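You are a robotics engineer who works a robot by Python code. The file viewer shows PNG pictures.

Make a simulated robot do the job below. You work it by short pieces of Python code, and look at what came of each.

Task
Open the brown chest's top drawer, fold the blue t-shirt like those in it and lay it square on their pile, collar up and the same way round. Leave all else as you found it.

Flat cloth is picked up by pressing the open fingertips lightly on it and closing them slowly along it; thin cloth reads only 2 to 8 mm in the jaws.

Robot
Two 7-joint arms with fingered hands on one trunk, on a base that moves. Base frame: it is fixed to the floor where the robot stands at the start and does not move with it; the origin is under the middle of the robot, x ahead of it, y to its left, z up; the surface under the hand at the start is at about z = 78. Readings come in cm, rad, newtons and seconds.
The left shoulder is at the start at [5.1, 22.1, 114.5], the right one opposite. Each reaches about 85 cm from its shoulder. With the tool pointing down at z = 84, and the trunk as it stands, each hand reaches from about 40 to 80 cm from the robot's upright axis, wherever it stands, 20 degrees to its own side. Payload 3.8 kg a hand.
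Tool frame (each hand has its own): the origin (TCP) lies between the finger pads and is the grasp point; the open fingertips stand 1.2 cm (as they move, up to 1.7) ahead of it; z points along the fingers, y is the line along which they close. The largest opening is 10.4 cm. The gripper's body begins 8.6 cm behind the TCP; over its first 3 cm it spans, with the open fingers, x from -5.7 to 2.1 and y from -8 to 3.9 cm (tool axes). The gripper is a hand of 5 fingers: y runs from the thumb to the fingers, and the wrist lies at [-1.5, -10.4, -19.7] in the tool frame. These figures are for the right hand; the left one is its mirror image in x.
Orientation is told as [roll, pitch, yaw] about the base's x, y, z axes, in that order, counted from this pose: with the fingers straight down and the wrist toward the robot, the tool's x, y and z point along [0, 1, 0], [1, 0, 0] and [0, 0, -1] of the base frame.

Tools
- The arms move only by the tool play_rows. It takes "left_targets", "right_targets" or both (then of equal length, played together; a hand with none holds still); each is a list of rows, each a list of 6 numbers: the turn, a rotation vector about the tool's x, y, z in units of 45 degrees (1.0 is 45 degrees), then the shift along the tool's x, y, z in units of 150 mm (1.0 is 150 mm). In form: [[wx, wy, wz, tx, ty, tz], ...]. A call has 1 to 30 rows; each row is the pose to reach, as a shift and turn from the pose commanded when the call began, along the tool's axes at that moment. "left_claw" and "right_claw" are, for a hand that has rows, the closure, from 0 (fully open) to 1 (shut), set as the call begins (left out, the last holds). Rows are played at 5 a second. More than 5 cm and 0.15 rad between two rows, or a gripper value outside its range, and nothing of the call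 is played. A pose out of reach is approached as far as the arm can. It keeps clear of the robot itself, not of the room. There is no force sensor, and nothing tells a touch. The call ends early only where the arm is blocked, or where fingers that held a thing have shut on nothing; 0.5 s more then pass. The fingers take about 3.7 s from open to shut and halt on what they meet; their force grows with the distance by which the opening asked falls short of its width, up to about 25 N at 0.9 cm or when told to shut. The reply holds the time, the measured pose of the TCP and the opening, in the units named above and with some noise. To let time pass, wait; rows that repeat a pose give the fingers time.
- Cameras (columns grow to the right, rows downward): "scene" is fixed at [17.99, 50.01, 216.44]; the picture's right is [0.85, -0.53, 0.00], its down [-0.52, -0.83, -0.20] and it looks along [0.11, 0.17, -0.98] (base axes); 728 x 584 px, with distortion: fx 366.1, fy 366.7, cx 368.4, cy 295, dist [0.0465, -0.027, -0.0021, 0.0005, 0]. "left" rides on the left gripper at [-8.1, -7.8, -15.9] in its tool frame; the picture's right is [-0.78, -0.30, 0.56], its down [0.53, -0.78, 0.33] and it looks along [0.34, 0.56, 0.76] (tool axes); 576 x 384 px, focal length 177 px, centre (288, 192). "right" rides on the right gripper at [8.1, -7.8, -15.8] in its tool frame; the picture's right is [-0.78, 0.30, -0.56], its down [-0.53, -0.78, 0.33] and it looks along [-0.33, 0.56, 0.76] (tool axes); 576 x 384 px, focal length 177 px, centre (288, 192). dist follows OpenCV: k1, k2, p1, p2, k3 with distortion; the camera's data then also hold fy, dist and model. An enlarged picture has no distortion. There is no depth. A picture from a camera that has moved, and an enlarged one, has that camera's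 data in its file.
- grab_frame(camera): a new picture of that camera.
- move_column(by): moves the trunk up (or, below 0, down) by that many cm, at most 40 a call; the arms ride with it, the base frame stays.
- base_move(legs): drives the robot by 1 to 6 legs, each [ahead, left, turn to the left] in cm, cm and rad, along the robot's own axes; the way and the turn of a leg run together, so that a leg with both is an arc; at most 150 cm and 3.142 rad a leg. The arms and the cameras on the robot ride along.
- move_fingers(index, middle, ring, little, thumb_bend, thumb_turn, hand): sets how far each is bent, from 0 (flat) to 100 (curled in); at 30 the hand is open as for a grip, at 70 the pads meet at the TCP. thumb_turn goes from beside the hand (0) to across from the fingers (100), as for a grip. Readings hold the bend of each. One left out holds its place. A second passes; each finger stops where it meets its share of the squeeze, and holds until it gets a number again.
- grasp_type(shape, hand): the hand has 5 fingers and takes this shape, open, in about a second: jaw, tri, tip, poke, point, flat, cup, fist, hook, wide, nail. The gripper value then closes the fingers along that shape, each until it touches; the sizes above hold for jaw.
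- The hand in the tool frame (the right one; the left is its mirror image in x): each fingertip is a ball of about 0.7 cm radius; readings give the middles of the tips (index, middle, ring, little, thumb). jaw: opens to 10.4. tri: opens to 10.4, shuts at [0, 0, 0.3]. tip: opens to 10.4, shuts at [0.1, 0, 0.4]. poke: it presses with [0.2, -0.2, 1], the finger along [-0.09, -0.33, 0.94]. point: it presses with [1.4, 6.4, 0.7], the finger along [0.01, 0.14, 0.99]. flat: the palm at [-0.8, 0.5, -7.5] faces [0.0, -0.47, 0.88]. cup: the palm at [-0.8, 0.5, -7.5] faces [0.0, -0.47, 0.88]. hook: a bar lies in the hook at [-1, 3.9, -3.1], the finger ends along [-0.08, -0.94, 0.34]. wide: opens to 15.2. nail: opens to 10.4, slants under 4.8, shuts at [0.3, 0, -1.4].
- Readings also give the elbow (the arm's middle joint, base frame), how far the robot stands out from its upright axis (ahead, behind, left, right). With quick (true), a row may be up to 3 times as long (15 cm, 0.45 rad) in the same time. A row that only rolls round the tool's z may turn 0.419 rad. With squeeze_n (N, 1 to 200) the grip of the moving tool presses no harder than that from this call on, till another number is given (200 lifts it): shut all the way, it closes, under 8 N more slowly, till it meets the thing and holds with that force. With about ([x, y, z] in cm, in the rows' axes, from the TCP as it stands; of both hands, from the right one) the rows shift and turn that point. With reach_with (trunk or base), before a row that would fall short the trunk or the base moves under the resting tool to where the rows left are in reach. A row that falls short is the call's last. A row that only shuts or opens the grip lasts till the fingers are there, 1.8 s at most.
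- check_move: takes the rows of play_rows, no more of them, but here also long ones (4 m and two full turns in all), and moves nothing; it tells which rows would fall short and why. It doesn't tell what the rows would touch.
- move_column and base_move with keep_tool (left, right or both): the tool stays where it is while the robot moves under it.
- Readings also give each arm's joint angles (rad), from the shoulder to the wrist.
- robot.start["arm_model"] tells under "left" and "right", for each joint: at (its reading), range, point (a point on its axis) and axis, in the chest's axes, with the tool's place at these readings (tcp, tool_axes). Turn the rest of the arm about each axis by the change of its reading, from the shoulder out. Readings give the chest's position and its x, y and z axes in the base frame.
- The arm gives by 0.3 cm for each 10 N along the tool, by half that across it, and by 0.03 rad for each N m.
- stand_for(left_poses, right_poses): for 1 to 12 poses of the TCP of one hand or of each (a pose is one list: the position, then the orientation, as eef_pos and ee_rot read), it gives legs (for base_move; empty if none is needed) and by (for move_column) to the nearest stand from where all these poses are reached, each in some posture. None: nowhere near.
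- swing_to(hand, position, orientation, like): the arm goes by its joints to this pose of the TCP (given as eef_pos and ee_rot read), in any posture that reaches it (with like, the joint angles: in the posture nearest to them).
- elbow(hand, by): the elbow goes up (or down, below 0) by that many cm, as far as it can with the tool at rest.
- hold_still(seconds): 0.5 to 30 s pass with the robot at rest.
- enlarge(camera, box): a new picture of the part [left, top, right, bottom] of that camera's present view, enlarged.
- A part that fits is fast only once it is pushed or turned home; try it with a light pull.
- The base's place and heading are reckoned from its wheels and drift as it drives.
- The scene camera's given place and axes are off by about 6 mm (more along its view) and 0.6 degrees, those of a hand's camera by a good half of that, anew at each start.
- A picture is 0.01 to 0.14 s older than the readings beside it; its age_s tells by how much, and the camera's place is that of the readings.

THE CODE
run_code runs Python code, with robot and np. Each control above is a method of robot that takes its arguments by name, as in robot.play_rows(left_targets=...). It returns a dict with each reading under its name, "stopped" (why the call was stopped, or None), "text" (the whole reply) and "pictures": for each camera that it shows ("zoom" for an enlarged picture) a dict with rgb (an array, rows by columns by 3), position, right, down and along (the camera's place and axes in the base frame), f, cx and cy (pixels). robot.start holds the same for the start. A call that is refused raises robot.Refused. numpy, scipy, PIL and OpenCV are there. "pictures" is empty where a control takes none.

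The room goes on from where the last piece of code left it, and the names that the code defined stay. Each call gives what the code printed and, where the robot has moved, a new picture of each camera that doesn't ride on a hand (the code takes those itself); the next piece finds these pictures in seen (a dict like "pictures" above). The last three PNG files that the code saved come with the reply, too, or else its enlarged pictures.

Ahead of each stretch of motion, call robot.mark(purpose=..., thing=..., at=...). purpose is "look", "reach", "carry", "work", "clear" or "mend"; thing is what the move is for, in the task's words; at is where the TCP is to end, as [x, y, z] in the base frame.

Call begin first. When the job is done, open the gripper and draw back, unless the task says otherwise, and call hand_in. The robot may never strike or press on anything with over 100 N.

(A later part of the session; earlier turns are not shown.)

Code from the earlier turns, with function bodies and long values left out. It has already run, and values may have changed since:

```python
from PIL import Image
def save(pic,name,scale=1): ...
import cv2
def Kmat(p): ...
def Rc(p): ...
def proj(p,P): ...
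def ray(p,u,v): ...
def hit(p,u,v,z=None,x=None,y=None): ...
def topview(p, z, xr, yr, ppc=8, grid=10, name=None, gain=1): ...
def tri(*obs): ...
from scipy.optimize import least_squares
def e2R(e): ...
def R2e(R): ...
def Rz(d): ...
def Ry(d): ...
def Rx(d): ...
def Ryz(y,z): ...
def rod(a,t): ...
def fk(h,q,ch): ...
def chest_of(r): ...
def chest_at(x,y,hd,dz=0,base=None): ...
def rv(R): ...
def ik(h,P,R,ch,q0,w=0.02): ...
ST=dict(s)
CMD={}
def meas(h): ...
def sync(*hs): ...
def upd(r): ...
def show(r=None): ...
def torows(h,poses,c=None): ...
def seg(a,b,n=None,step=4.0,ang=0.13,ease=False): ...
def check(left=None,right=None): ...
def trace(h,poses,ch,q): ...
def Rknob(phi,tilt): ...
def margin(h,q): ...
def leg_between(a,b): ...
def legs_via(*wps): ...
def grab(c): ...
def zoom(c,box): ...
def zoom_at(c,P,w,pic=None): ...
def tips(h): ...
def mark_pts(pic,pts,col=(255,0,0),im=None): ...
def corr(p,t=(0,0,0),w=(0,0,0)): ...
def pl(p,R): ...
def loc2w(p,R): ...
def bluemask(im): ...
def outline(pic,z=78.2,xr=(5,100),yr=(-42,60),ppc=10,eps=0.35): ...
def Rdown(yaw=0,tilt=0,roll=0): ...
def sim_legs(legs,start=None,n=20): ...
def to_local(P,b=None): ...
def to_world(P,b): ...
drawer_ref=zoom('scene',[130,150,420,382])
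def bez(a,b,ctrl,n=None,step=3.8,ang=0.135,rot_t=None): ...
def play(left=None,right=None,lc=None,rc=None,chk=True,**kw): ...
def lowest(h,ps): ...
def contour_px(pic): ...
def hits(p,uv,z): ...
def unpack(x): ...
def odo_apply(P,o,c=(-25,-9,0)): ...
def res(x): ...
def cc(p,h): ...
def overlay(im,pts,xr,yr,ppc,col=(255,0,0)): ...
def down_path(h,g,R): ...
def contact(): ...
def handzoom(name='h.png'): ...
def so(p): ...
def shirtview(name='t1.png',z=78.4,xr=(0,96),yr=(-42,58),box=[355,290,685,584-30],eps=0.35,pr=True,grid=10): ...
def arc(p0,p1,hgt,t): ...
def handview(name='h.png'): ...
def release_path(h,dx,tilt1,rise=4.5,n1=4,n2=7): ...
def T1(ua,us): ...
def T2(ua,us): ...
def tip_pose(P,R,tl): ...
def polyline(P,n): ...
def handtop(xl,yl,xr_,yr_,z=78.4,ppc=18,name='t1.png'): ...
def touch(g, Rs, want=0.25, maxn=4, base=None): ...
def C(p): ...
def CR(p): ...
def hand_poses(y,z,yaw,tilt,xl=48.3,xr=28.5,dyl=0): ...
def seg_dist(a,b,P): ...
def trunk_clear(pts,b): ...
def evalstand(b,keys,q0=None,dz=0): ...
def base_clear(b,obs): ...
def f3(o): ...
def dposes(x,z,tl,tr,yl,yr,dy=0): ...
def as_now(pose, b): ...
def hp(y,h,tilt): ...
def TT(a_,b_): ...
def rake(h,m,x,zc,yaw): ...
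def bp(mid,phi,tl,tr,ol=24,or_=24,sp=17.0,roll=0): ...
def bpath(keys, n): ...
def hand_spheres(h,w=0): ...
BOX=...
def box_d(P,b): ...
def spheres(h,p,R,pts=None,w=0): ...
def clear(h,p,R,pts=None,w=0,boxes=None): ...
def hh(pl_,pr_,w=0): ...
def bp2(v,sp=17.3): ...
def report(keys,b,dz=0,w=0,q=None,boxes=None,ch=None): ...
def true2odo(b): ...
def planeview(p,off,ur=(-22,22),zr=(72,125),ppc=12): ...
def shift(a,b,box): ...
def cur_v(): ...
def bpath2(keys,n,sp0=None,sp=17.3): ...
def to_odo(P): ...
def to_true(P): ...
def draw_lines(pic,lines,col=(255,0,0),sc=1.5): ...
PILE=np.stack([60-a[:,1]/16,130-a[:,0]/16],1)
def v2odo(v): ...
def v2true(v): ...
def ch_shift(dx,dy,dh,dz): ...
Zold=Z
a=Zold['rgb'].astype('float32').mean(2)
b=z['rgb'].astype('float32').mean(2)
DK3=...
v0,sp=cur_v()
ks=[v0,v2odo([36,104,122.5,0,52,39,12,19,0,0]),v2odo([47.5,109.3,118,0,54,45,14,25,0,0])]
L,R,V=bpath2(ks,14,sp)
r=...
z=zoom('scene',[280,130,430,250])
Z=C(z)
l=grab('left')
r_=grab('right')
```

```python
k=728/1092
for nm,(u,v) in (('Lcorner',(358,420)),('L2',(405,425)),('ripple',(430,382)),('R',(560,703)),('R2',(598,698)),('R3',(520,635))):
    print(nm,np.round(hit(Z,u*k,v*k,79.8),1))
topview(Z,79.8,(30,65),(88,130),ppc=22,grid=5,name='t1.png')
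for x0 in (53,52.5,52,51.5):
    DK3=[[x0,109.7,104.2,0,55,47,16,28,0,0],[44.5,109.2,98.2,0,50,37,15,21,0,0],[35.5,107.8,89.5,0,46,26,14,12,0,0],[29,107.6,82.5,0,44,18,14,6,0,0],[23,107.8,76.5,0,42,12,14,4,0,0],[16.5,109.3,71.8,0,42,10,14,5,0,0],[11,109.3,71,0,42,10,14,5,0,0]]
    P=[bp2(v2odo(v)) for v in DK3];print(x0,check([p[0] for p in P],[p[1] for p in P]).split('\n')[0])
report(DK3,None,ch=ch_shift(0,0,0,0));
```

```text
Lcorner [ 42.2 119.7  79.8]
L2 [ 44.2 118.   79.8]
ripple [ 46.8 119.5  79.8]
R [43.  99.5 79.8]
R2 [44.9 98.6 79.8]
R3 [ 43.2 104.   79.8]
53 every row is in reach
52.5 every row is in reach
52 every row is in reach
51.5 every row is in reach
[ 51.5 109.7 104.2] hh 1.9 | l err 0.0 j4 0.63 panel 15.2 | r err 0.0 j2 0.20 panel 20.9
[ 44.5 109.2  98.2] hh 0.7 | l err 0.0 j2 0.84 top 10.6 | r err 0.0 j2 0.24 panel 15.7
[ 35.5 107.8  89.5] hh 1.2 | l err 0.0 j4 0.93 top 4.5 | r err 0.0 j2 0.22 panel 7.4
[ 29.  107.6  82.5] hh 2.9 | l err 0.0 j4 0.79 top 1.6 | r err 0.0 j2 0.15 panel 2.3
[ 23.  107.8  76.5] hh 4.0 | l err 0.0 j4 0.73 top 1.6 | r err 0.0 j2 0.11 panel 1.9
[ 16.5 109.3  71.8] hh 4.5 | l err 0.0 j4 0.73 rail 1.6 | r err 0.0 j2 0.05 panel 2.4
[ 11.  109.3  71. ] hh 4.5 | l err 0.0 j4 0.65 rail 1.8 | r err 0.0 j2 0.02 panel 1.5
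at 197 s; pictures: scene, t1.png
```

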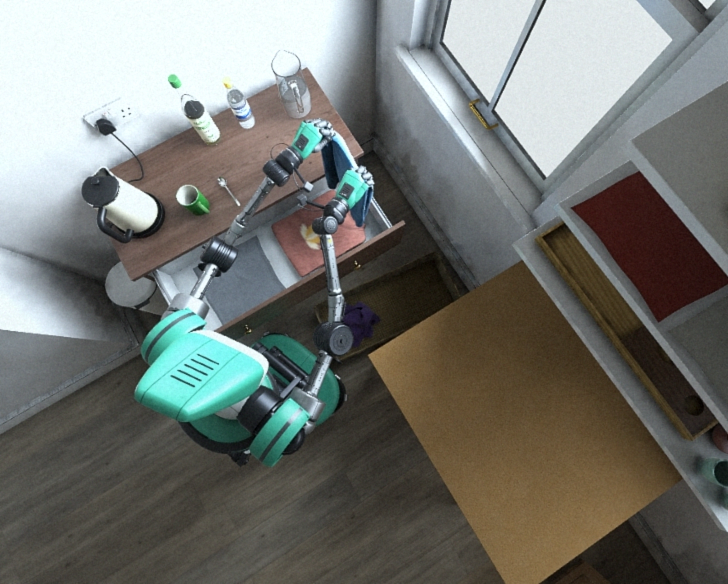

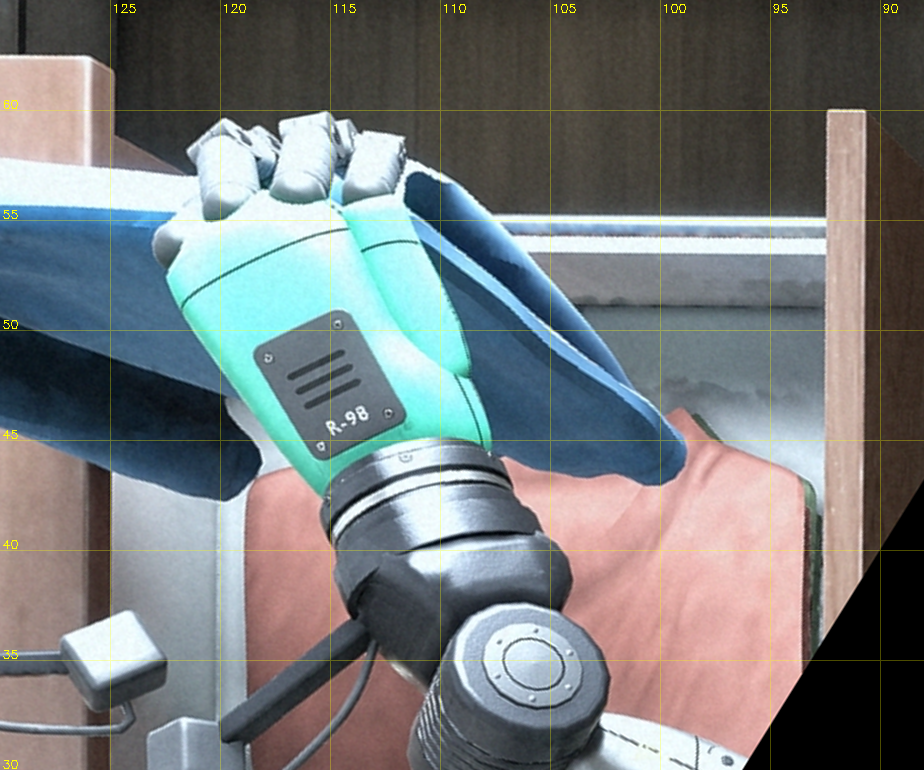

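```python
v0,sp=cur_v()
KT=[[51.6,110.1,106.8,0,55,47,15,27,0,0],[52.6,110.4,102.3,0,54,46,16,28,0,0],[48.5,110.1,99.7,0,52,41,15,24,0,0],[42,108.9,95,0,49,34,15,19,0,0],[35.5,107.8,89.3,0,46,26,14,12,0,0]]
ks=[v0]+[v2odo(v) for v in KT]
L,R,V=bpath2(ks,22,sp)
t=check(L,R);print(t.split('\n')[0]);print(min(hh(a,b) for a,b in zip(L,R)))
report([v2true(v) for v in V[1::3]],None,ch=ch_shift(0,0,0,0))
robot.mark(purpose='carry',thing='blue t-shirt',at=[float(a) for a in to_odo([16.5,109.3,71.8])])
r=play(L,R);print(r['stopped'],v2true(cur_v()[0]),meas('left')[0],meas('right')[0])
z=zoom('scene',[270,150,420,270]);Z=C(z);Image.fromarray(z['rgb'].astype('uint8')).resize((1092,876),Image.LANCZOS).save('z1.png')
l=grab('left');r_=grab('right')
Image.fromarray(np.vstack([l['rgb'],r_['rgb']]).astype('uint8')).resize((1008,1344)).save('h.png')
```

```text
every row is in reach
0.7136556456454644
[ 49.6 109.7 110.1] hh 1.5 | l err 0.0 j2 0.75 top 16.8 | r err 0.0 j2 0.20 panel 26.5
[ 51.8 110.2 106.3] hh 1.7 | l err 0.0 j4 0.56 panel 17.2 | r err 0.0 j2 0.14 panel 23.0
[ 52.5 110.4 102. ] hh 1.8 | l err 0.0 j4 0.39 top 14.6 | r err 0.2 j2 0.06 panel 19.1
[ 48.4 110.1  99.6] hh 1.1 | l err 0.0 j2 0.77 top 12.4 | r err 0.0 j2 0.20 panel 17.3
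[ 44.7 109.4  97. ] hh 0.8 | l err 0.0 j2 0.84 top 10.3 | r err 0.0 j2 0.24 panel 14.8
[ 41.1 108.7  94.3] hh 0.7 | l err 0.0 j2 0.89 top 8.3 | r err 0.0 j2 0.25 panel 12.1
[ 37.7 108.2  91.4] hh 0.9 | l err 0.0 j2 0.95 top 5.8 | r err 0.0 j2 0.24 panel 9.2
None [3.55000000e+01 1.07800000e+02 8.93000000e+01 1.15463195e-14
 4.60000000e+01 2.60000000e+01 1.40000000e+01 1.20000000e+01
 0.00000000e+00 0.00000000e+00] [ 35.24 115.22  88.81] [35.17 98.   89.41]
at 202 s; pictures: scene, z1.png, h.png
```

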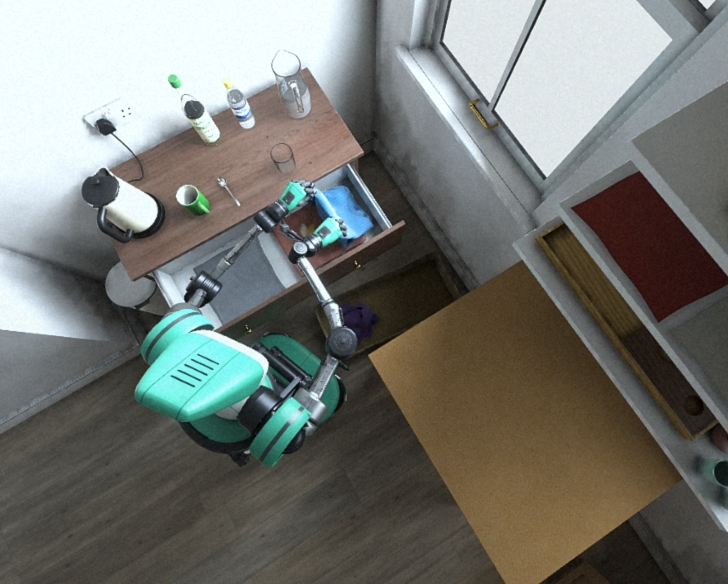

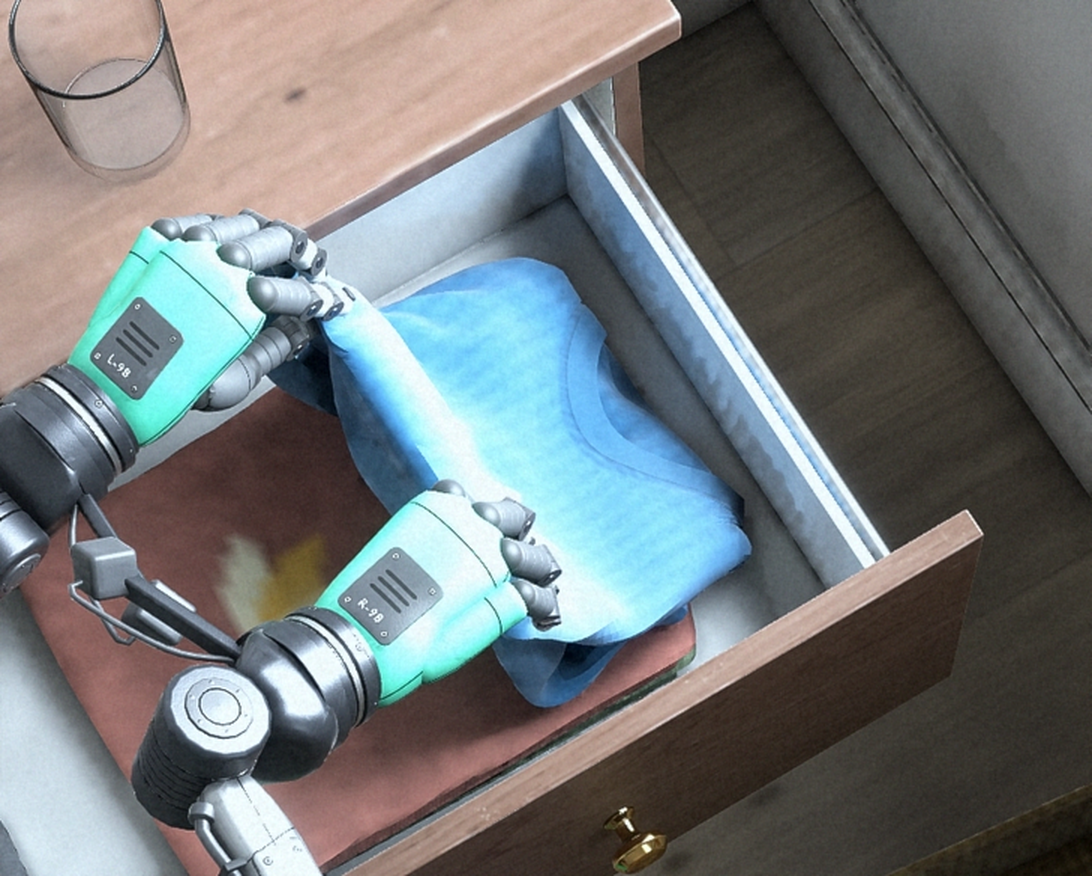

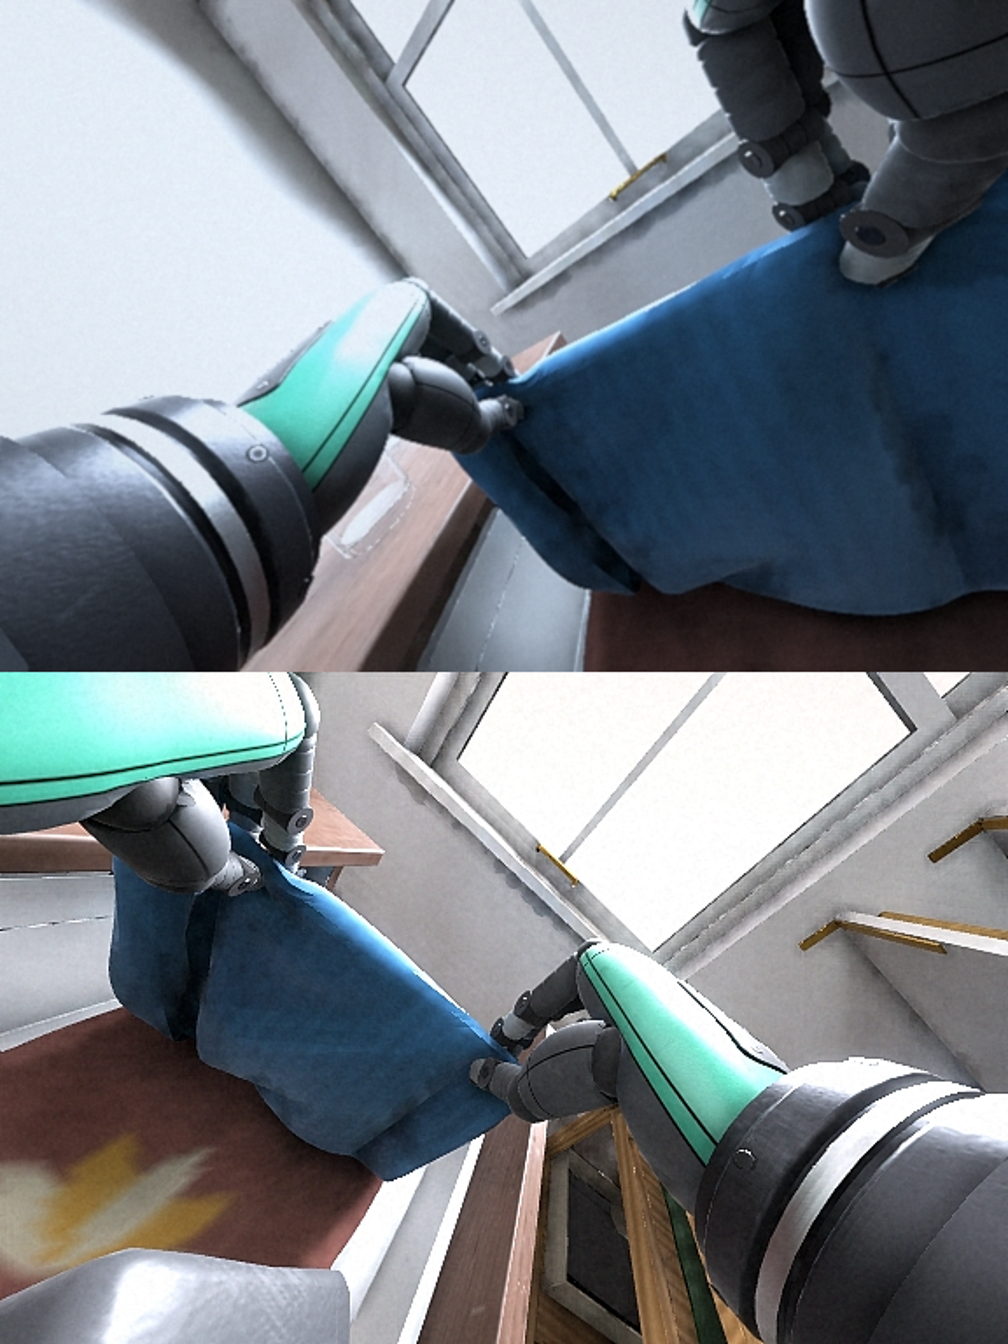

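```python
def tv(Z,z=70,xr=(5,60),yr=(88,132),ppc=20,name='t1.png',gain=1):
    im=topview(Z,z,xr,yr,ppc=ppc,grid=5,gain=gain)
    pts=np.array([[(yr[1]-y)*ppc,(xr[1]-x)*ppc] for x,y in PILE]).astype('int32')
    cv2.polylines(im,[pts],True,(255,0,0),1);Image.fromarray(im).save(name);return im
z=zoom('scene',[300,165,400,245]);Z=C(z);tv(Z,70,(25,60),(90,130),26)
Image.fromarray(z['rgb'].astype('uint8')).resize((1092,876),Image.LANCZOS).save('z1.png')
# edge overlay in hand cameras
ims=[]
for h in('left','right'):
    p=cc(grab(h),h);im=cv2.resize(p['rgb'].astype('uint8'),None,fx=1.75,fy=1.75,interpolation=cv2.INTER_CUBIC)
    for (y,zz,col) in ((122.8,85.7,(255,255,0)),(122.8,83.2,(255,0,0)),(91.6,83.4,(0,255,0)),(89.6,83.4,(0,255,255)),(127.3,64.3,(255,0,255))):
        for x in np.arange(10,60,1.5):
            u=proj(p,to_odo([x,y,zz]))
            if np.all(np.isfinite(u)) and abs(u).max()<2000: cv2.circle(im,(int(u[0]*1.75),int(u[1]*1.75)),2,col,-1)
    ims.append(im)
Image.fromarray(np.vstack(ims)).save('h.png')
```

```text
at 202 s; pictures: t1.png, z1.png, h.png
```

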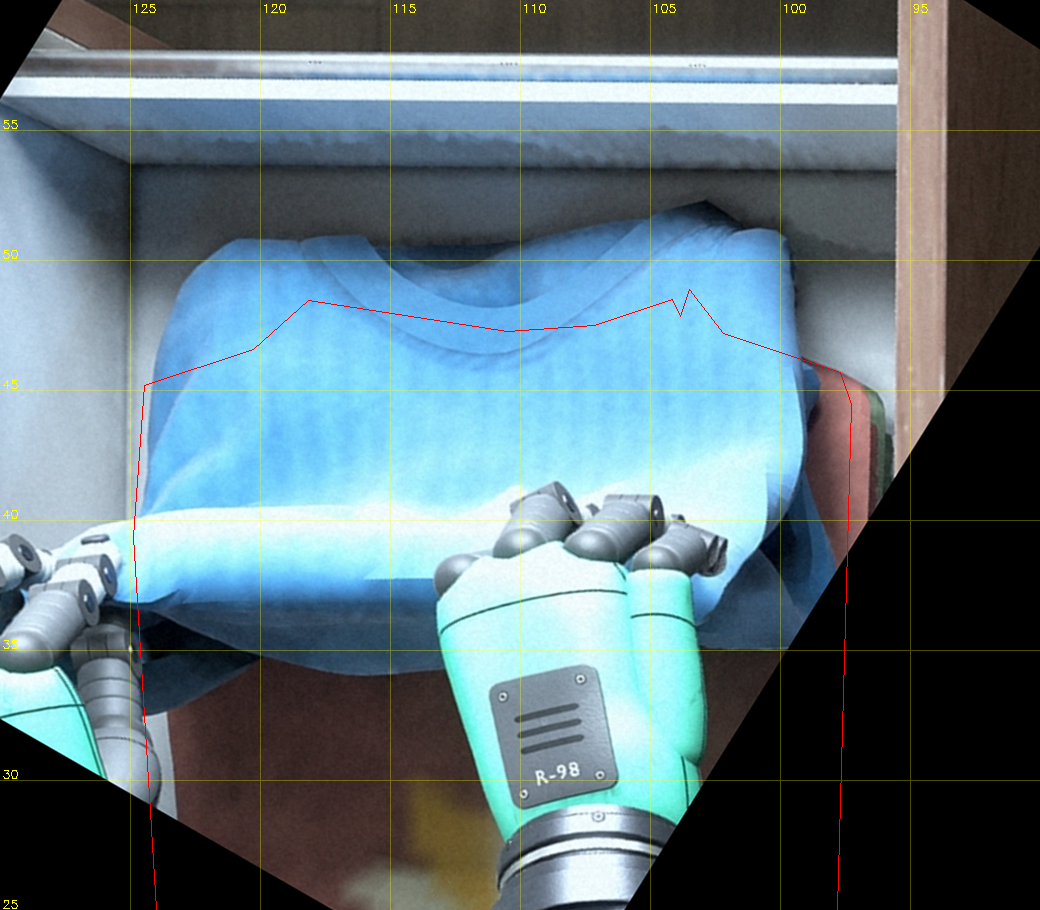

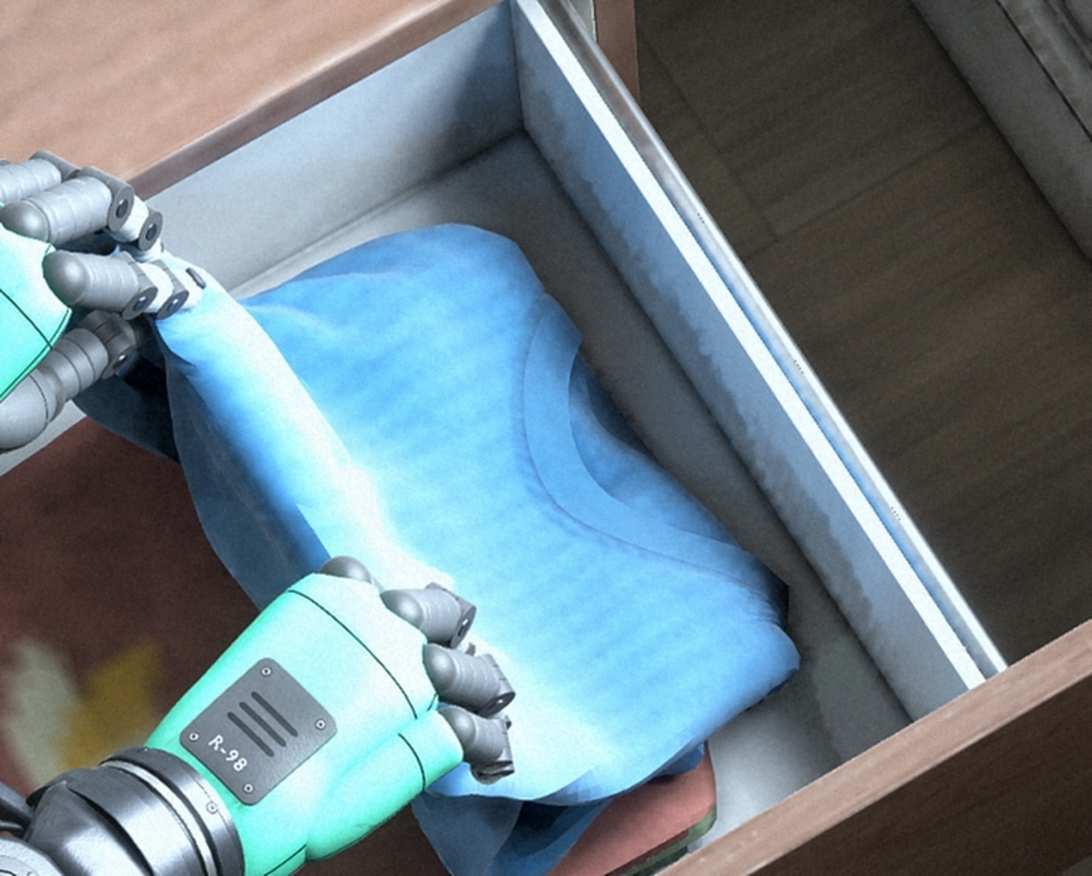

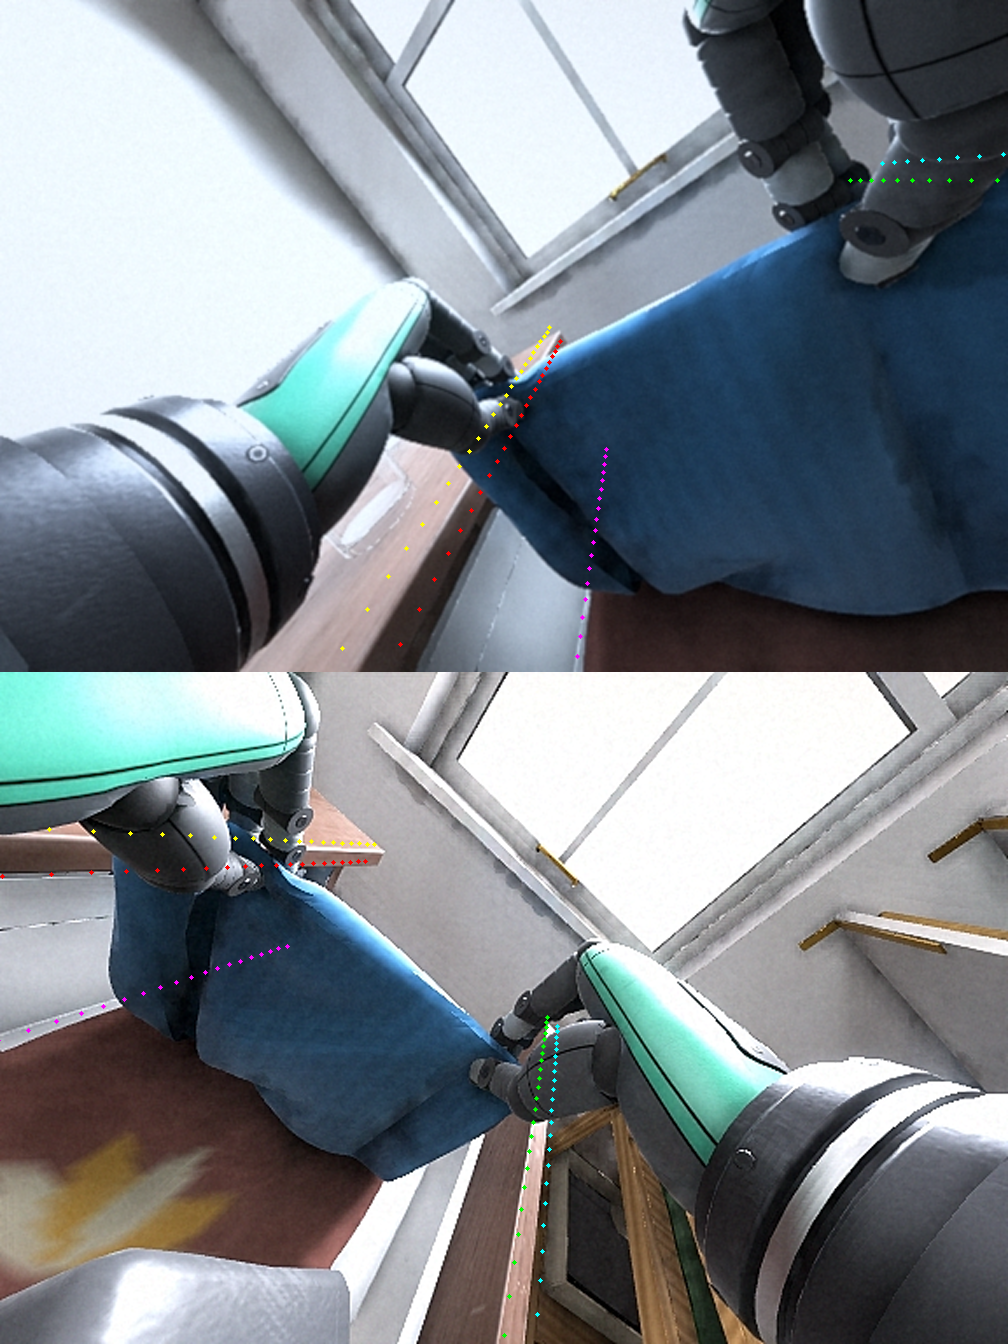

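```python
v0,sp=cur_v()
KT=[[29.5,107.7,86.6,0,45,22,14,8,0,0],[23.8,107.6,82.2,0,44,16,14,5,0,0],[19.8,107.8,77.2,0,42,11,14,4,0,0],[16.5,108.9,73.0,0,42,8,14,4,0,0]]
ks=[v0]+[v2odo(v) for v in KT]
L,R,V=bpath2(ks,17,sp)
t=check(L,R);print(t.split('\n')[0]);print(min(hh(a,b) for a,b in zip(L,R)))
q=report([v2true(v) for v in V]+[[14.8,109.3,71.8,0,42,7,14,4,0,0],[11,109.3,70.8,0,42,5,14,4,0,0]],None,ch=ch_shift(0,0,0,0))
print(np.round(fk('right',q['right'],ch_shift(0,0,0,0))[2],1));print(np.round(fk('left',q['left'],ch_shift(0,0,0,0))[2],1))
```

```text
every row is in reach
1.2919562933785667
[ 34.1 107.8  88.8] hh 1.3 | l err 0.0 j4 0.88 top 3.8 | r err 0.0 j2 0.34 panel 6.8
[ 32.7 107.8  88.2] hh 1.5 | l err 0.0 j4 0.83 top 3.4 | r err 0.0 j2 0.33 panel 6.3
[ 31.3 107.7  87.6] hh 1.7 | l err 0.0 j4 0.79 top 2.9 | r err 0.0 j2 0.31 panel 5.7
[ 30.  107.7  86.9] hh 1.9 | l err 0.0 j4 0.75 top 2.4 | r err 0.0 j2 0.30 panel 5.1
[ 28.7 107.7  86.1] hh 2.2 | l err 0.0 j4 0.72 top 2.0 | r err 0.0 j2 0.29 panel 4.4
[ 27.4 107.7  85.3] hh 2.5 | l err 0.0 j4 0.69 top 1.7 | r err 0.0 j2 0.28 panel 3.8
[ 26.2 107.6  84.3] hh 2.8 | l err 0.0 j4 0.66 top 1.7 | r err 0.0 j2 0.27 panel 3.1
[ 25.  107.6  83.4] hh 3.2 | l err 0.0 j4 0.64 top 1.7 | r err 0.0 j2 0.26 panel 2.6
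[ 23.9 107.6  82.3] hh 3.5 | l err 0.0 j4 0.63 top 1.5 | r err 0.0 j2 0.25 panel 2.3
[ 22.9 107.6  81.3] hh 3.7 | l err 0.0 j4 0.62 top 1.0 | r err 0.0 j2 0.24 panel 2.3
[ 22.  107.6  80.1] hh 3.9 | l err 0.0 j4 0.62 top 0.9 | r err 0.0 j2 0.23 panel 2.1
[ 21.1 107.7  78.9] hh 4.0 | l err 0.0 j4 0.62 top 0.9 | r err 0.0 j2 0.22 panel 1.8
[ 20.2 107.8  77.7] hh 4.2 | l err 0.0 j4 0.62 top 0.9 | r err 0.0 j2 0.21 panel 1.9
[ 19.2 107.9  76.5] hh 4.4 | l err 0.0 j4 0.63 top 1.5 | r err 0.0 j2 0.19 panel 2.0
[ 18.3 108.1  75.3] hh 4.7 | l err 0.0 j4 0.64 top 1.3 | r err 0.0 j2 0.18 panel 2.3
[ 17.4 108.5  74.2] hh 4.9 | l err 0.0 j4 0.66 top 1.2 | r err 0.0 j2 0.16 panel 2.5
[ 16.5 108.9  73. ] hh 5.1 | l err 0.0 j4 0.68 top 1.6 | r err 0.0 j2 0.13 panel 2.7
[ 14.8 109.3  71.8] hh 5.4 | l err 0.0 j4 0.69 rail 1.6 | r err 0.0 j2 0.10 panel 3.1
[ 11.  109.3  70.8] hh 5.9 | l err 0.0 j4 0.65 rail 1.9 | r err 0.0 j2 0.07 panel 3.1
[[-13.2  54.  107.8]
 [-11.   47.5 107.8]
 [ -5.2  52.4 103.3]
 [  6.3  66.4  93.5]
 [  5.7  77.1  91.2]
 [ -1.   98.3  89.8]
 [  2.7  98.6  85.7]]
[[-23.2  82.7 107.7]
 [-25.5  89.2 107.7]
 [-30.5  93.5 102. ]
 [-39.8 104.7  87.3]
 [-30.8 108.9  82.9]
 [ -9.7 114.3  78.2]
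 [ -4.5 115.6  77.2]]
at 202 s; pictures: scene
```

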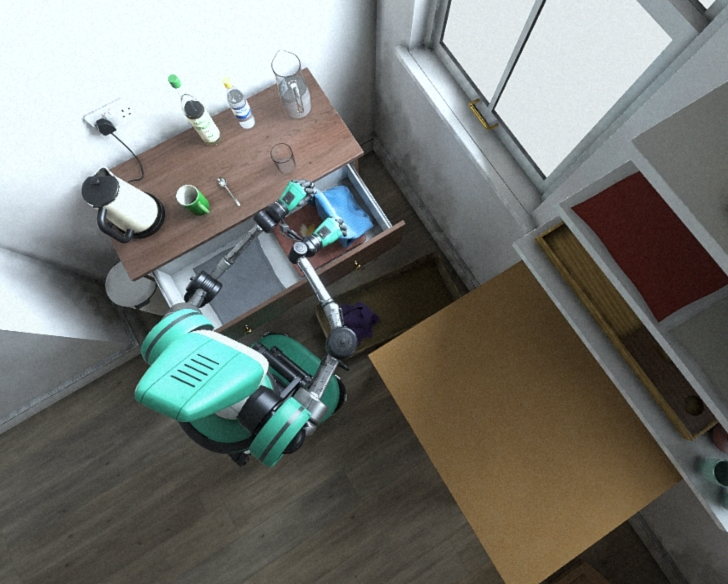

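```python
ch=ch_shift(0,0,0,0)
for h in('left','right'):
    print(h,ST[h+'_joint angles'],to_true(ST[h+'_elbow']),np.round(fk(h,ST[h+'_joint angles'],ch)[2],1).tolist())
print(ST['chest position'],ST['trunk travel left (down, up)'])
z=zoom('scene',[130,200,300,336]);Z2=C(z);Image.fromarray(z['rgb'].astype('uint8')).resize((1092,876),Image.LANCZOS).save('z1.png')
topview(Z2,79.5,(-50,25),(80,140),ppc=13,grid=5,name='t1.png');
print(type(drawer_ref), drawer_ref.keys() if isinstance(drawer_ref,dict) else None)
```

```text
left [0.689, 0.525, -0.225, 1.578, 0.347, -0.487, 0.239] [-16.87743128 107.11490564  86.19      ] [[-23.2, 82.7, 107.7], [-25.5, 89.2, 107.7], [-23.7, 94.5, 101.0], [-16.8, 107.1, 86.2], [-6.4, 110.1, 87.5], [14.3, 112.7, 95.1], [19.6, 114.1, 94.4]]
right [1.611, -0.058, -1.484, 1.161, 0.276, -1.361, 1.452] [ 14.39129484  61.21354437 102.69      ] [[-13.2, 54.0, 107.8], [-11.0, 47.5, 107.8], [-3.0, 50.8, 106.1], [14.5, 61.2, 102.7], [17.7, 71.6, 102.2], [18.2, 93.9, 102.5], [23.0, 95.0, 100.1]]
[-22.44, 66.1, 108.62] [-16.3, 29.3]
<class 'dict'> dict_keys(['position', 'right', 'down', 'along', 'f', 'cx', 'cy', 'age_s', 'rgb'])
at 202 s; pictures: z1.png, t1.png
```

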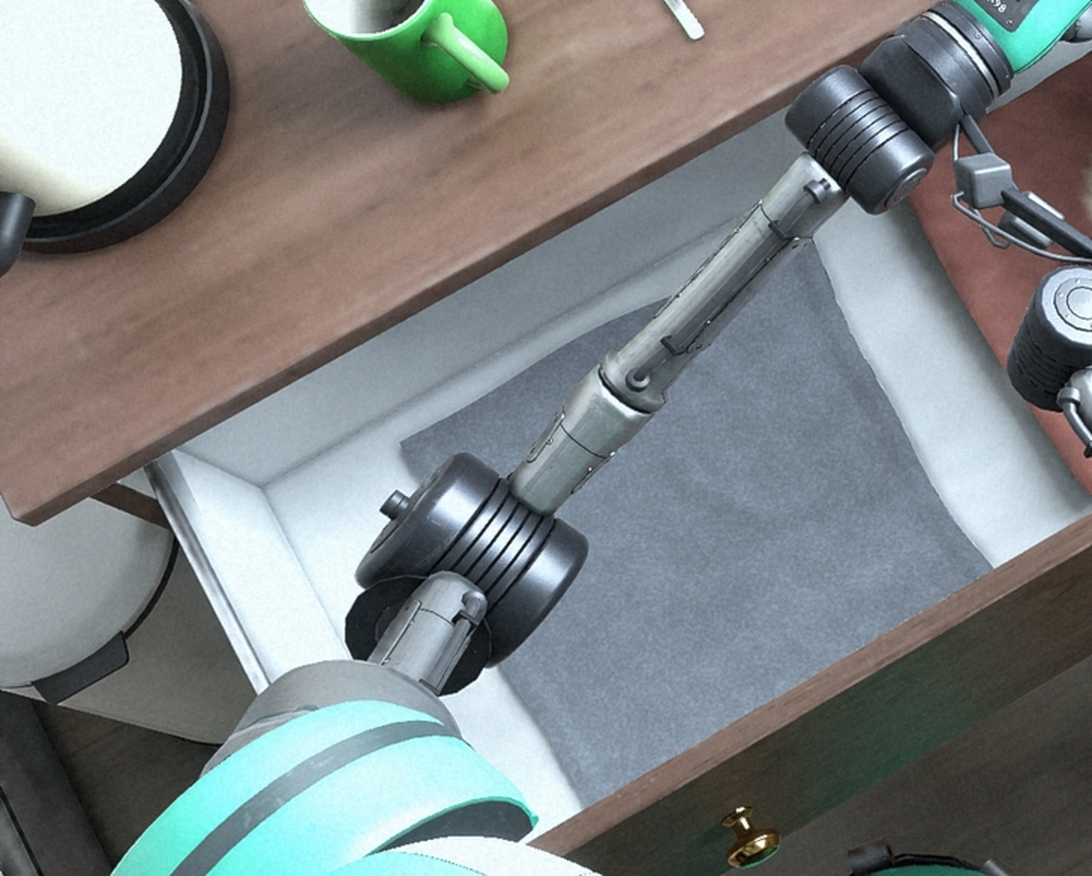

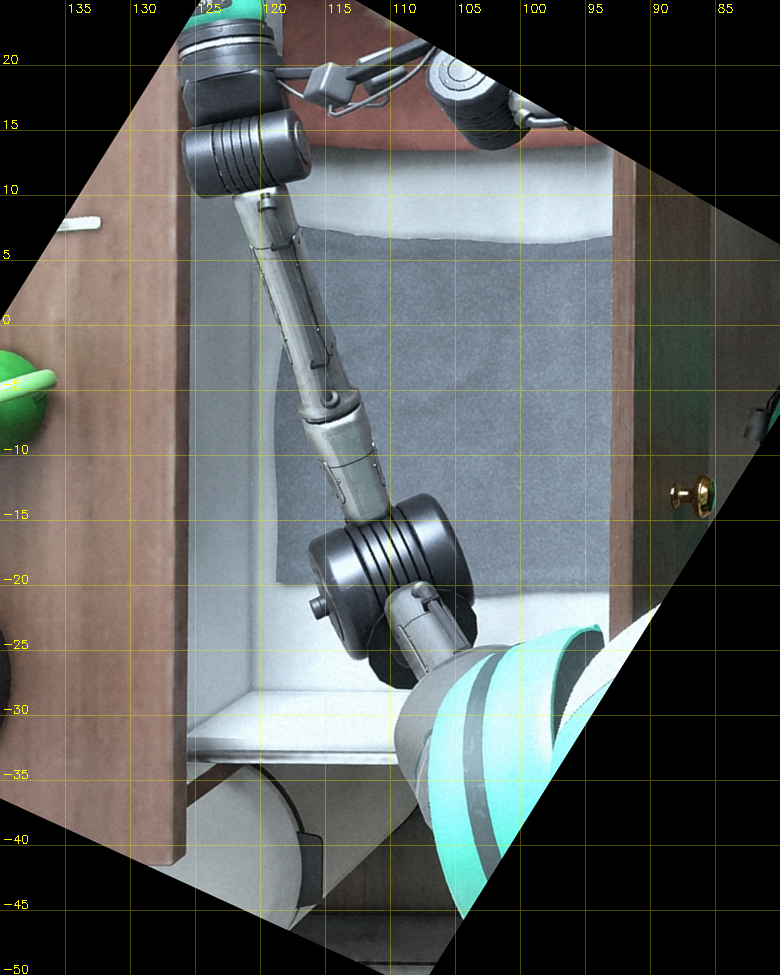

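```python
BOX['lwall']=[[-36,91,60],[-33,128,76.5]]
def rep2(V,ch,w=0,verbose=True):
    q={h:np.array(ST[h+'_joint angles']) for h in('left','right')}
    for v in V:
        P=bp2(v);s='%s'%np.round(v[:3],1)
        for h,pp in zip(('left','right'),P):
            q[h],e,a=ik(h,*pp,ch,q[h]);pts=fk(h,q[h],ch)[2];S,rr=spheres(h,*pp,pts,w)
            D={k:box_d(S,b)-rr for k,b in BOX.items()};k=min(D,key=lambda k:D[k].min());i=D[k].argmin()
            s+=' | %s e%.1f %s %.1f #%d %s elb %s'%(h[0],e+20*a,k,D[k][i],i,np.round(S[i],1),np.round(pts[3],0))
        print(s)
rep2([v2true(v) for v in V]+[[14.8,109.3,71.8,0,42,7,14,4,0,0],[11,109.3,70.8,0,42,5,14,4,0,0]],ch)
```

```text
[ 34.1 107.8  88.8] | l e0.0 top 3.8 #3 [ 32.5 120.5  89.7] elb [-18. 107.  86.] | r e0.0 panel 6.8 #3 [34.8 94.9 90.4] elb [ 14.  61. 102.]
[ 32.7 107.8  88.2] | l e0.0 top 3.4 #3 [ 31.1 120.5  89.1] elb [-20. 107.  85.] | r e0.0 panel 6.3 #3 [33.4 94.9 89.8] elb [ 14.  62. 102.]
[ 31.3 107.7  87.6] | l e0.0 top 2.9 #3 [ 29.8 120.4  88.5] elb [-21. 107.  85.] | r e0.0 panel 5.7 #3 [31.9 94.8 89.1] elb [ 14.  62. 102.]
[ 30.  107.7  86.9] | l e0.0 top 2.4 #3 [ 28.4 120.4  87.8] elb [-23. 107.  85.] | r e0.0 panel 5.1 #3 [30.6 94.8 88.4] elb [ 14.  62. 101.]
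[ 28.7 107.7  86.1] | l e0.0 top 2.0 #3 [ 27.2 120.4  87. ] elb [-24. 107.  85.] | r e0.0 panel 4.4 #3 [29.3 94.8 87.7] elb [ 13.  62. 101.]
[ 27.4 107.7  85.3] | l e0.0 top 1.7 #3 [ 25.9 120.4  86.2] elb [-25. 107.  84.] | r e0.0 panel 3.8 #3 [28.  94.7 86.8] elb [ 13.  63. 101.]
[ 26.2 107.6  84.3] | l e0.0 top 1.7 #3 [ 24.7 120.3  85.3] elb [-27. 107.  84.] | r e0.0 panel 3.1 #3 [26.8 94.7 85.9] elb [ 13.  63. 100.]
[ 25.  107.6  83.4] | l e0.0 top 1.7 #3 [ 23.5 120.3  84.3] elb [-28. 107.  84.] | r e0.0 panel 2.6 #3 [25.6 94.7 84.9] elb [ 12.  63. 100.]
[ 23.9 107.6  82.3] | l e0.0 top 1.5 #7 [ 22.3 120.8  87.2] elb [-29. 106.  84.] | r e0.0 panel 2.3 #3 [24.5 94.7 83.9] elb [12. 63. 99.]
[ 22.9 107.6  81.3] | l e0.0 top 1.0 #7 [ 21.3 120.8  86.1] elb [-30. 106.  84.] | r e0.0 panel 2.3 #3 [23.5 94.7 82.8] elb [12. 64. 99.]
[ 22.  107.6  80.1] | l e0.0 top 0.9 #7 [ 20.4 120.9  84.9] elb [-31. 106.  84.] | r e0.0 panel 2.1 #7 [24.5 94.4 85. ] elb [11. 64. 98.]
[ 21.1 107.7  78.9] | l e0.0 top 0.9 #7 [ 19.6 120.9  83.7] elb [-32. 106.  84.] | r e0.0 panel 1.8 #7 [23.7 94.4 83.7] elb [11. 64. 97.]
[ 20.2 107.8  77.7] | l e0.0 top 0.9 #7 [ 18.7 121.   82.5] elb [-33. 106.  85.] | r e0.0 panel 1.9 #7 [22.8 94.5 82.5] elb [11. 64. 97.]
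[ 19.2 107.9  76.5] | l e0.0 top 1.5 #10 [ 14.5 119.8  84.3] elb [-34. 105.  85.] | r e0.0 panel 2.0 #7 [22.  94.6 81.3] elb [10. 64. 96.]
[ 18.3 108.1  75.3] | l e0.0 top 1.3 #10 [ 13.6 120.1  83.1] elb [-34. 105.  85.] | r e0.0 panel 2.3 #7 [21.1 94.9 80.1] elb [10. 65. 96.]
[ 17.4 108.5  74.2] | l e0.0 top 1.2 #10 [ 12.7 120.4  81.9] elb [-35. 105.  85.] | r e0.0 panel 2.5 #12 [14.8 96.1 85.1] elb [ 9. 65. 95.]
[ 16.5 108.9  73. ] | l e0.0 top 1.6 #10 [ 11.8 120.8  80.8] elb [-36. 105.  85.] | r e0.0 panel 2.7 #12 [14.  96.5 84. ] elb [ 8. 65. 95.]
[ 14.8 109.3  71.8] | l e0.0 rail 1.6 #10 [ 10.1 121.2  79.6] elb [-37. 105.  86.] | r e0.0 panel 3.1 #12 [12.5 96.9 82.8] elb [ 7. 66. 94.]
[ 11.  109.3  70.8] | l e0.0 rail 1.9 #10 [  6.3 121.2  78.6] elb [-40. 105.  87.] | r e0.0 panel 3.1 #12 [ 9.1 96.9 81.9] elb [ 6. 66. 93.]
at 202 s; pictures: none, as the robot has not moved
```

```python
KT=[[29.5,107.7,86.6,0,45,22,14,8,2,0],[23.8,107.5,82.2,0,44,16,14,5,6,-1],[19.8,107.6,77.2,0,42,11,14,4,7,-2],[16.5,108.9,73.0,0,42,8,14,4,6,-1]]
ks=[v0]+[v2odo(v) for v in KT]
L,R,V=bpath2(ks,17,sp)
t=check(L,R);print(t.split('\n')[0]);print([round(float(hh(a,b)),1) for a,b in zip(L,R)])
rep2([v2true(v) for v in V]+[[14.8,109.6,71.8,0,42,7,14,4,5,0],[11,109.6,70.8,0,42,5,14,4,3,0]],ch)
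```

```text
every row is in reach
[1.3, 1.6, 1.9, 2.2, 2.6, 3.1, 3.2, 3.3, 3.4, 3.5, 3.4, 3.5, 3.6, 3.8, 4.1, 4.3, 4.6]
[ 34.1 107.8  88.8] | l e0.0 top 3.9 #3 [ 32.5 120.5  89.7] elb [-18. 107.  86.] | r e0.0 panel 6.8 #3 [34.8 94.9 90.4] elb [ 14.  61. 102.]
[ 32.6 107.8  88.2] | l e0.0 top 3.4 #3 [ 31.1 120.4  89.2] elb [-20. 107.  85.] | r e0.0 panel 6.3 #3 [33.4 94.9 89.8] elb [ 14.  62. 102.]
[ 31.3 107.7  87.6] | l e0.0 top 2.9 #3 [ 29.8 120.4  88.6] elb [-21. 107.  85.] | r e0.0 panel 5.7 #3 [31.9 94.8 89.1] elb [ 14.  62. 102.]
[ 30.  107.7  86.9] | l e0.0 top 2.5 #3 [ 28.4 120.4  87.9] elb [-23. 107.  85.] | r e0.0 panel 5.1 #3 [30.6 94.8 88.4] elb [ 14.  62. 101.]
[ 28.7 107.7  86.1] | l e0.0 top 2.1 #3 [ 27.2 120.3  87.2] elb [-24. 107.  85.] | r e0.0 panel 4.4 #3 [29.3 94.8 87.7] elb [ 13.  62. 101.]
[ 27.4 107.6  85.3] | l e0.0 top 1.9 #3 [ 25.9 120.3  86.4] elb [-25. 107.  84.] | r e0.0 panel 3.8 #3 [28.  94.7 86.8] elb [ 13.  63. 101.]
[ 26.2 107.6  84.3] | l e0.0 top 1.8 #3 [ 24.7 120.2  85.6] elb [-27. 107.  84.] | r e0.0 panel 3.1 #3 [26.7 94.7 85.9] elb [ 13.  63. 100.]
[ 25.  107.5  83.3] | l e0.0 top 1.9 #3 [ 23.6 120.1  84.7] elb [-28. 107.  84.] | r e0.0 panel 2.6 #3 [25.6 94.6 85. ] elb [ 12.  63. 100.]
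[ 23.9 107.5  82.3] | l e0.0 top 1.9 #3 [ 22.5 120.1  83.7] elb [-29. 106.  84.] | r e0.0 panel 2.2 #3 [24.5 94.6 84. ] elb [12. 64. 99.]
[ 22.9 107.5  81.2] | l e0.0 lwall 1.6 #29 [-29.9 105.9  84. ] elb [-30. 106.  84.] | r e0.0 panel 2.2 #3 [23.4 94.6 82.9] elb [12. 64. 99.]
[ 22.  107.5  80.1] | l e0.0 lwall 1.3 #29 [-30.9 105.6  84. ] elb [-31. 106.  84.] | r e0.0 panel 2.2 #7 [24.5 94.4 85.1] elb [11. 64. 98.]
[ 21.  107.5  78.8] | l e0.0 lwall 1.1 #29 [-31.7 105.3  84. ] elb [-32. 105.  84.] | r e0.0 panel 1.8 #7 [23.6 94.4 83.9] elb [11. 64. 98.]
[ 20.1 107.6  77.6] | l e0.0 lwall 1.0 #29 [-32.5 105.   84. ] elb [-33. 105.  84.] | r e0.0 panel 1.9 #7 [22.8 94.5 82.6] elb [10. 64. 97.]
[ 19.2 107.7  76.5] | l e0.0 lwall 1.0 #29 [-33.4 104.6  84. ] elb [-33. 105.  84.] | r e0.0 panel 2.0 #7 [22.  94.6 81.4] elb [10. 65. 96.]
[ 18.3 108.   75.3] | l e0.0 lwall 1.2 #29 [-34.2 104.4  84.2] elb [-34. 104.  84.] | r e0.0 panel 2.2 #7 [21.1 94.8 80.2] elb [ 9. 65. 96.]
[ 17.4 108.4  74.1] | l e0.0 lwall 1.5 #29 [-34.9 104.4  84.5] elb [-35. 104.  84.] | r e0.0 panel 2.7 #7 [20.3 95.3 79. ] elb [ 9. 65. 95.]
[ 16.5 108.9  73. ] | l e0.0 lwall 1.8 #29 [-35.5 104.5  84.8] elb [-35. 105.  85.] | r e0.0 panel 2.9 #12 [14.  96.7 84.1] elb [ 8. 66. 95.]
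[ 14.8 109.6  71.8] | l e0.0 rail 2.0 #10 [ 10.3 120.8  79.9] elb [-37. 105.  86.] | r e0.0 panel 3.4 #12 [12.5 97.2 82.8] elb [ 7. 66. 94.]
[ 11.  109.6  70.8] | l e0.0 rail 1.9 #10 [  6.4 121.1  78.8] elb [-40. 104.  87.] | r e0.0 panel 3.4 #12 [ 9.1 97.2 81.9] elb [ 6. 67. 94.]
at 202 s; pictures: scene
```

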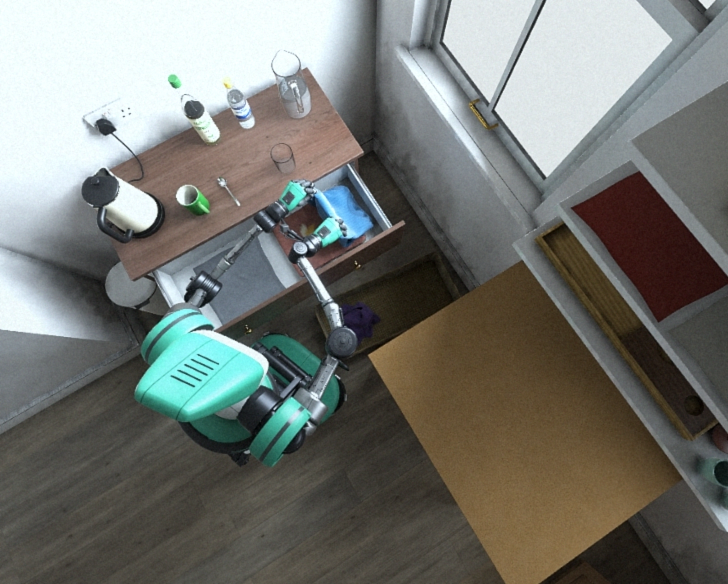

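```python
def swivel(h,q,ch,dz):
    p,R_,pts=fk(h,q,ch);zt=pts[3][2]+dz
    def f(x):
        a,b,c=fk(h,x,ch);return np.r_[a-p,20*rv(b@R_.T),c[3][2]-zt]
    return least_squares(f,q).x
qs=swivel('left',np.array(ST['left_joint angles']),ch,4);print(qs,fk('left',qs,ch)[2][3])
keep=ST['left_joint angles'];ST['left_joint angles']=list(qs)
rep2([v2true(v) for v in V[1::2]]+[[14.8,109.6,71.8,0,42,7,14,4,5,0],[11,109.6,70.8,0,42,5,14,4,3,0]],ch)
ST['left_joint angles']=keep
```

```text
[ 0.78925565  0.74137191 -0.49197424  1.57798072  0.16806071 -0.43284621
  0.69431496] [-18.18437235 111.55854421  90.15151828]
[ 32.6 107.8  88.2] | l e0.0 top 3.4 #3 [ 31.1 120.4  89.2] elb [-21. 112.  90.] | r e0.0 panel 6.3 #3 [33.4 94.9 89.8] elb [ 14.  62. 102.]
[ 30.  107.7  86.9] | l e0.0 top 2.5 #3 [ 28.4 120.4  87.9] elb [-24. 112.  89.] | r e0.0 panel 5.1 #3 [30.6 94.8 88.4] elb [ 14.  62. 101.]
[ 27.4 107.6  85.3] | l e0.0 top 1.9 #3 [ 25.9 120.3  86.4] elb [-26. 112.  89.] | r e0.0 panel 3.8 #3 [28.  94.7 86.8] elb [ 13.  63. 101.]
[ 25.  107.5  83.3] | l e0.0 top 1.9 #3 [ 23.6 120.1  84.7] elb [-29. 111.  88.] | r e0.0 panel 2.6 #3 [25.6 94.6 85. ] elb [ 12.  63. 100.]
[ 22.9 107.5  81.2] | l e0.0 top 1.8 #7 [ 21.5 120.1  86.6] elb [-31. 110.  88.] | r e0.0 panel 2.2 #3 [23.4 94.6 82.9] elb [12. 64. 99.]
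[ 21.  107.5  78.8] | l e0.0 top 1.7 #7 [ 19.7 120.1  84.2] elb [-32. 109.  88.] | r e0.0 panel 1.8 #7 [23.6 94.4 83.9] elb [11. 64. 98.]
[ 19.2 107.7  76.5] | l e0.0 top 1.9 #7 [ 17.9 120.3  81.8] elb [-34. 108.  87.] | r e0.0 panel 2.0 #7 [22.  94.6 81.4] elb [10. 65. 96.]
[ 17.4 108.4  74.1] | l e0.0 top 2.0 #10 [ 12.9 119.4  82.4] elb [-35. 107.  86.] | r e0.0 panel 2.7 #7 [20.3 95.3 79. ] elb [ 9. 65. 95.]
[ 14.8 109.6  71.8] | l e0.0 rail 2.0 #10 [ 10.3 120.8  79.9] elb [-37. 106.  86.] | r e0.0 panel 3.4 #12 [12.5 97.2 82.8] elb [ 7. 66. 94.]
[ 11.  109.6  70.8] | l e0.0 rail 1.9 #10 [  6.4 121.1  78.8] elb [-40. 104.  87.] | r e0.0 panel 3.4 #12 [ 9.1 97.2 81.9] elb [ 6. 67. 94.]
at 202 s; pictures: none, as the robot has not moved
```

```python
robot.mark(purpose='carry',thing='blue t-shirt',at=[float(a) for a in to_odo([16.5,108.9,73.0])])
r=upd(robot.elbow(hand='left',by=4));print(r['stopped'],to_true(ST['left_elbow']),meas('left')[0]-CMD['left'][0])
L,R,V=bpath2(ks,15,sp)
r=play(L,R);print(r['stopped'],v2true(cur_v()[0]),meas('left')[0]-CMD['left'][0],meas('right')[0]-CMD['right'][0],to_true(ST['left_elbow']),to_true(ST['right_elbow']))
z=zoom('scene',[255,165,395,277]);Z=C(z);Image.fromarray(z['rgb'].astype('uint8')).resize((1092,876),Image.LANCZOS).save('z1.png')
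tv(Z,70,(5,58),(90,130),20)
l=grab('left');r_=grab('right')
Image.fromarray(np.vstack([l['rgb'],r_['rgb']]).astype('uint8')).resize((1008,1344)).save('h.png')
```

```text
None [-18.11170877 111.11749969  89.71      ] [-0.00303819  0.06247259 -0.2       ]
None [1.65000000e+01 1.08900000e+02 7.30000000e+01 1.15463195e-14
 4.17180118e+01 7.99877358e+00 8.62328299e+00 4.14053342e+00
 0.00000000e+00 0.00000000e+00] [-0.10005279  0.22735703 -0.08      ] [ 0.11478135  0.13703939 -0.22      ] [-35.77290302 106.31038853  86.21      ] [ 7.97365839 65.7547383  94.8       ]
at 207 s; pictures: scene, z1.png, t1.png, h.png
```

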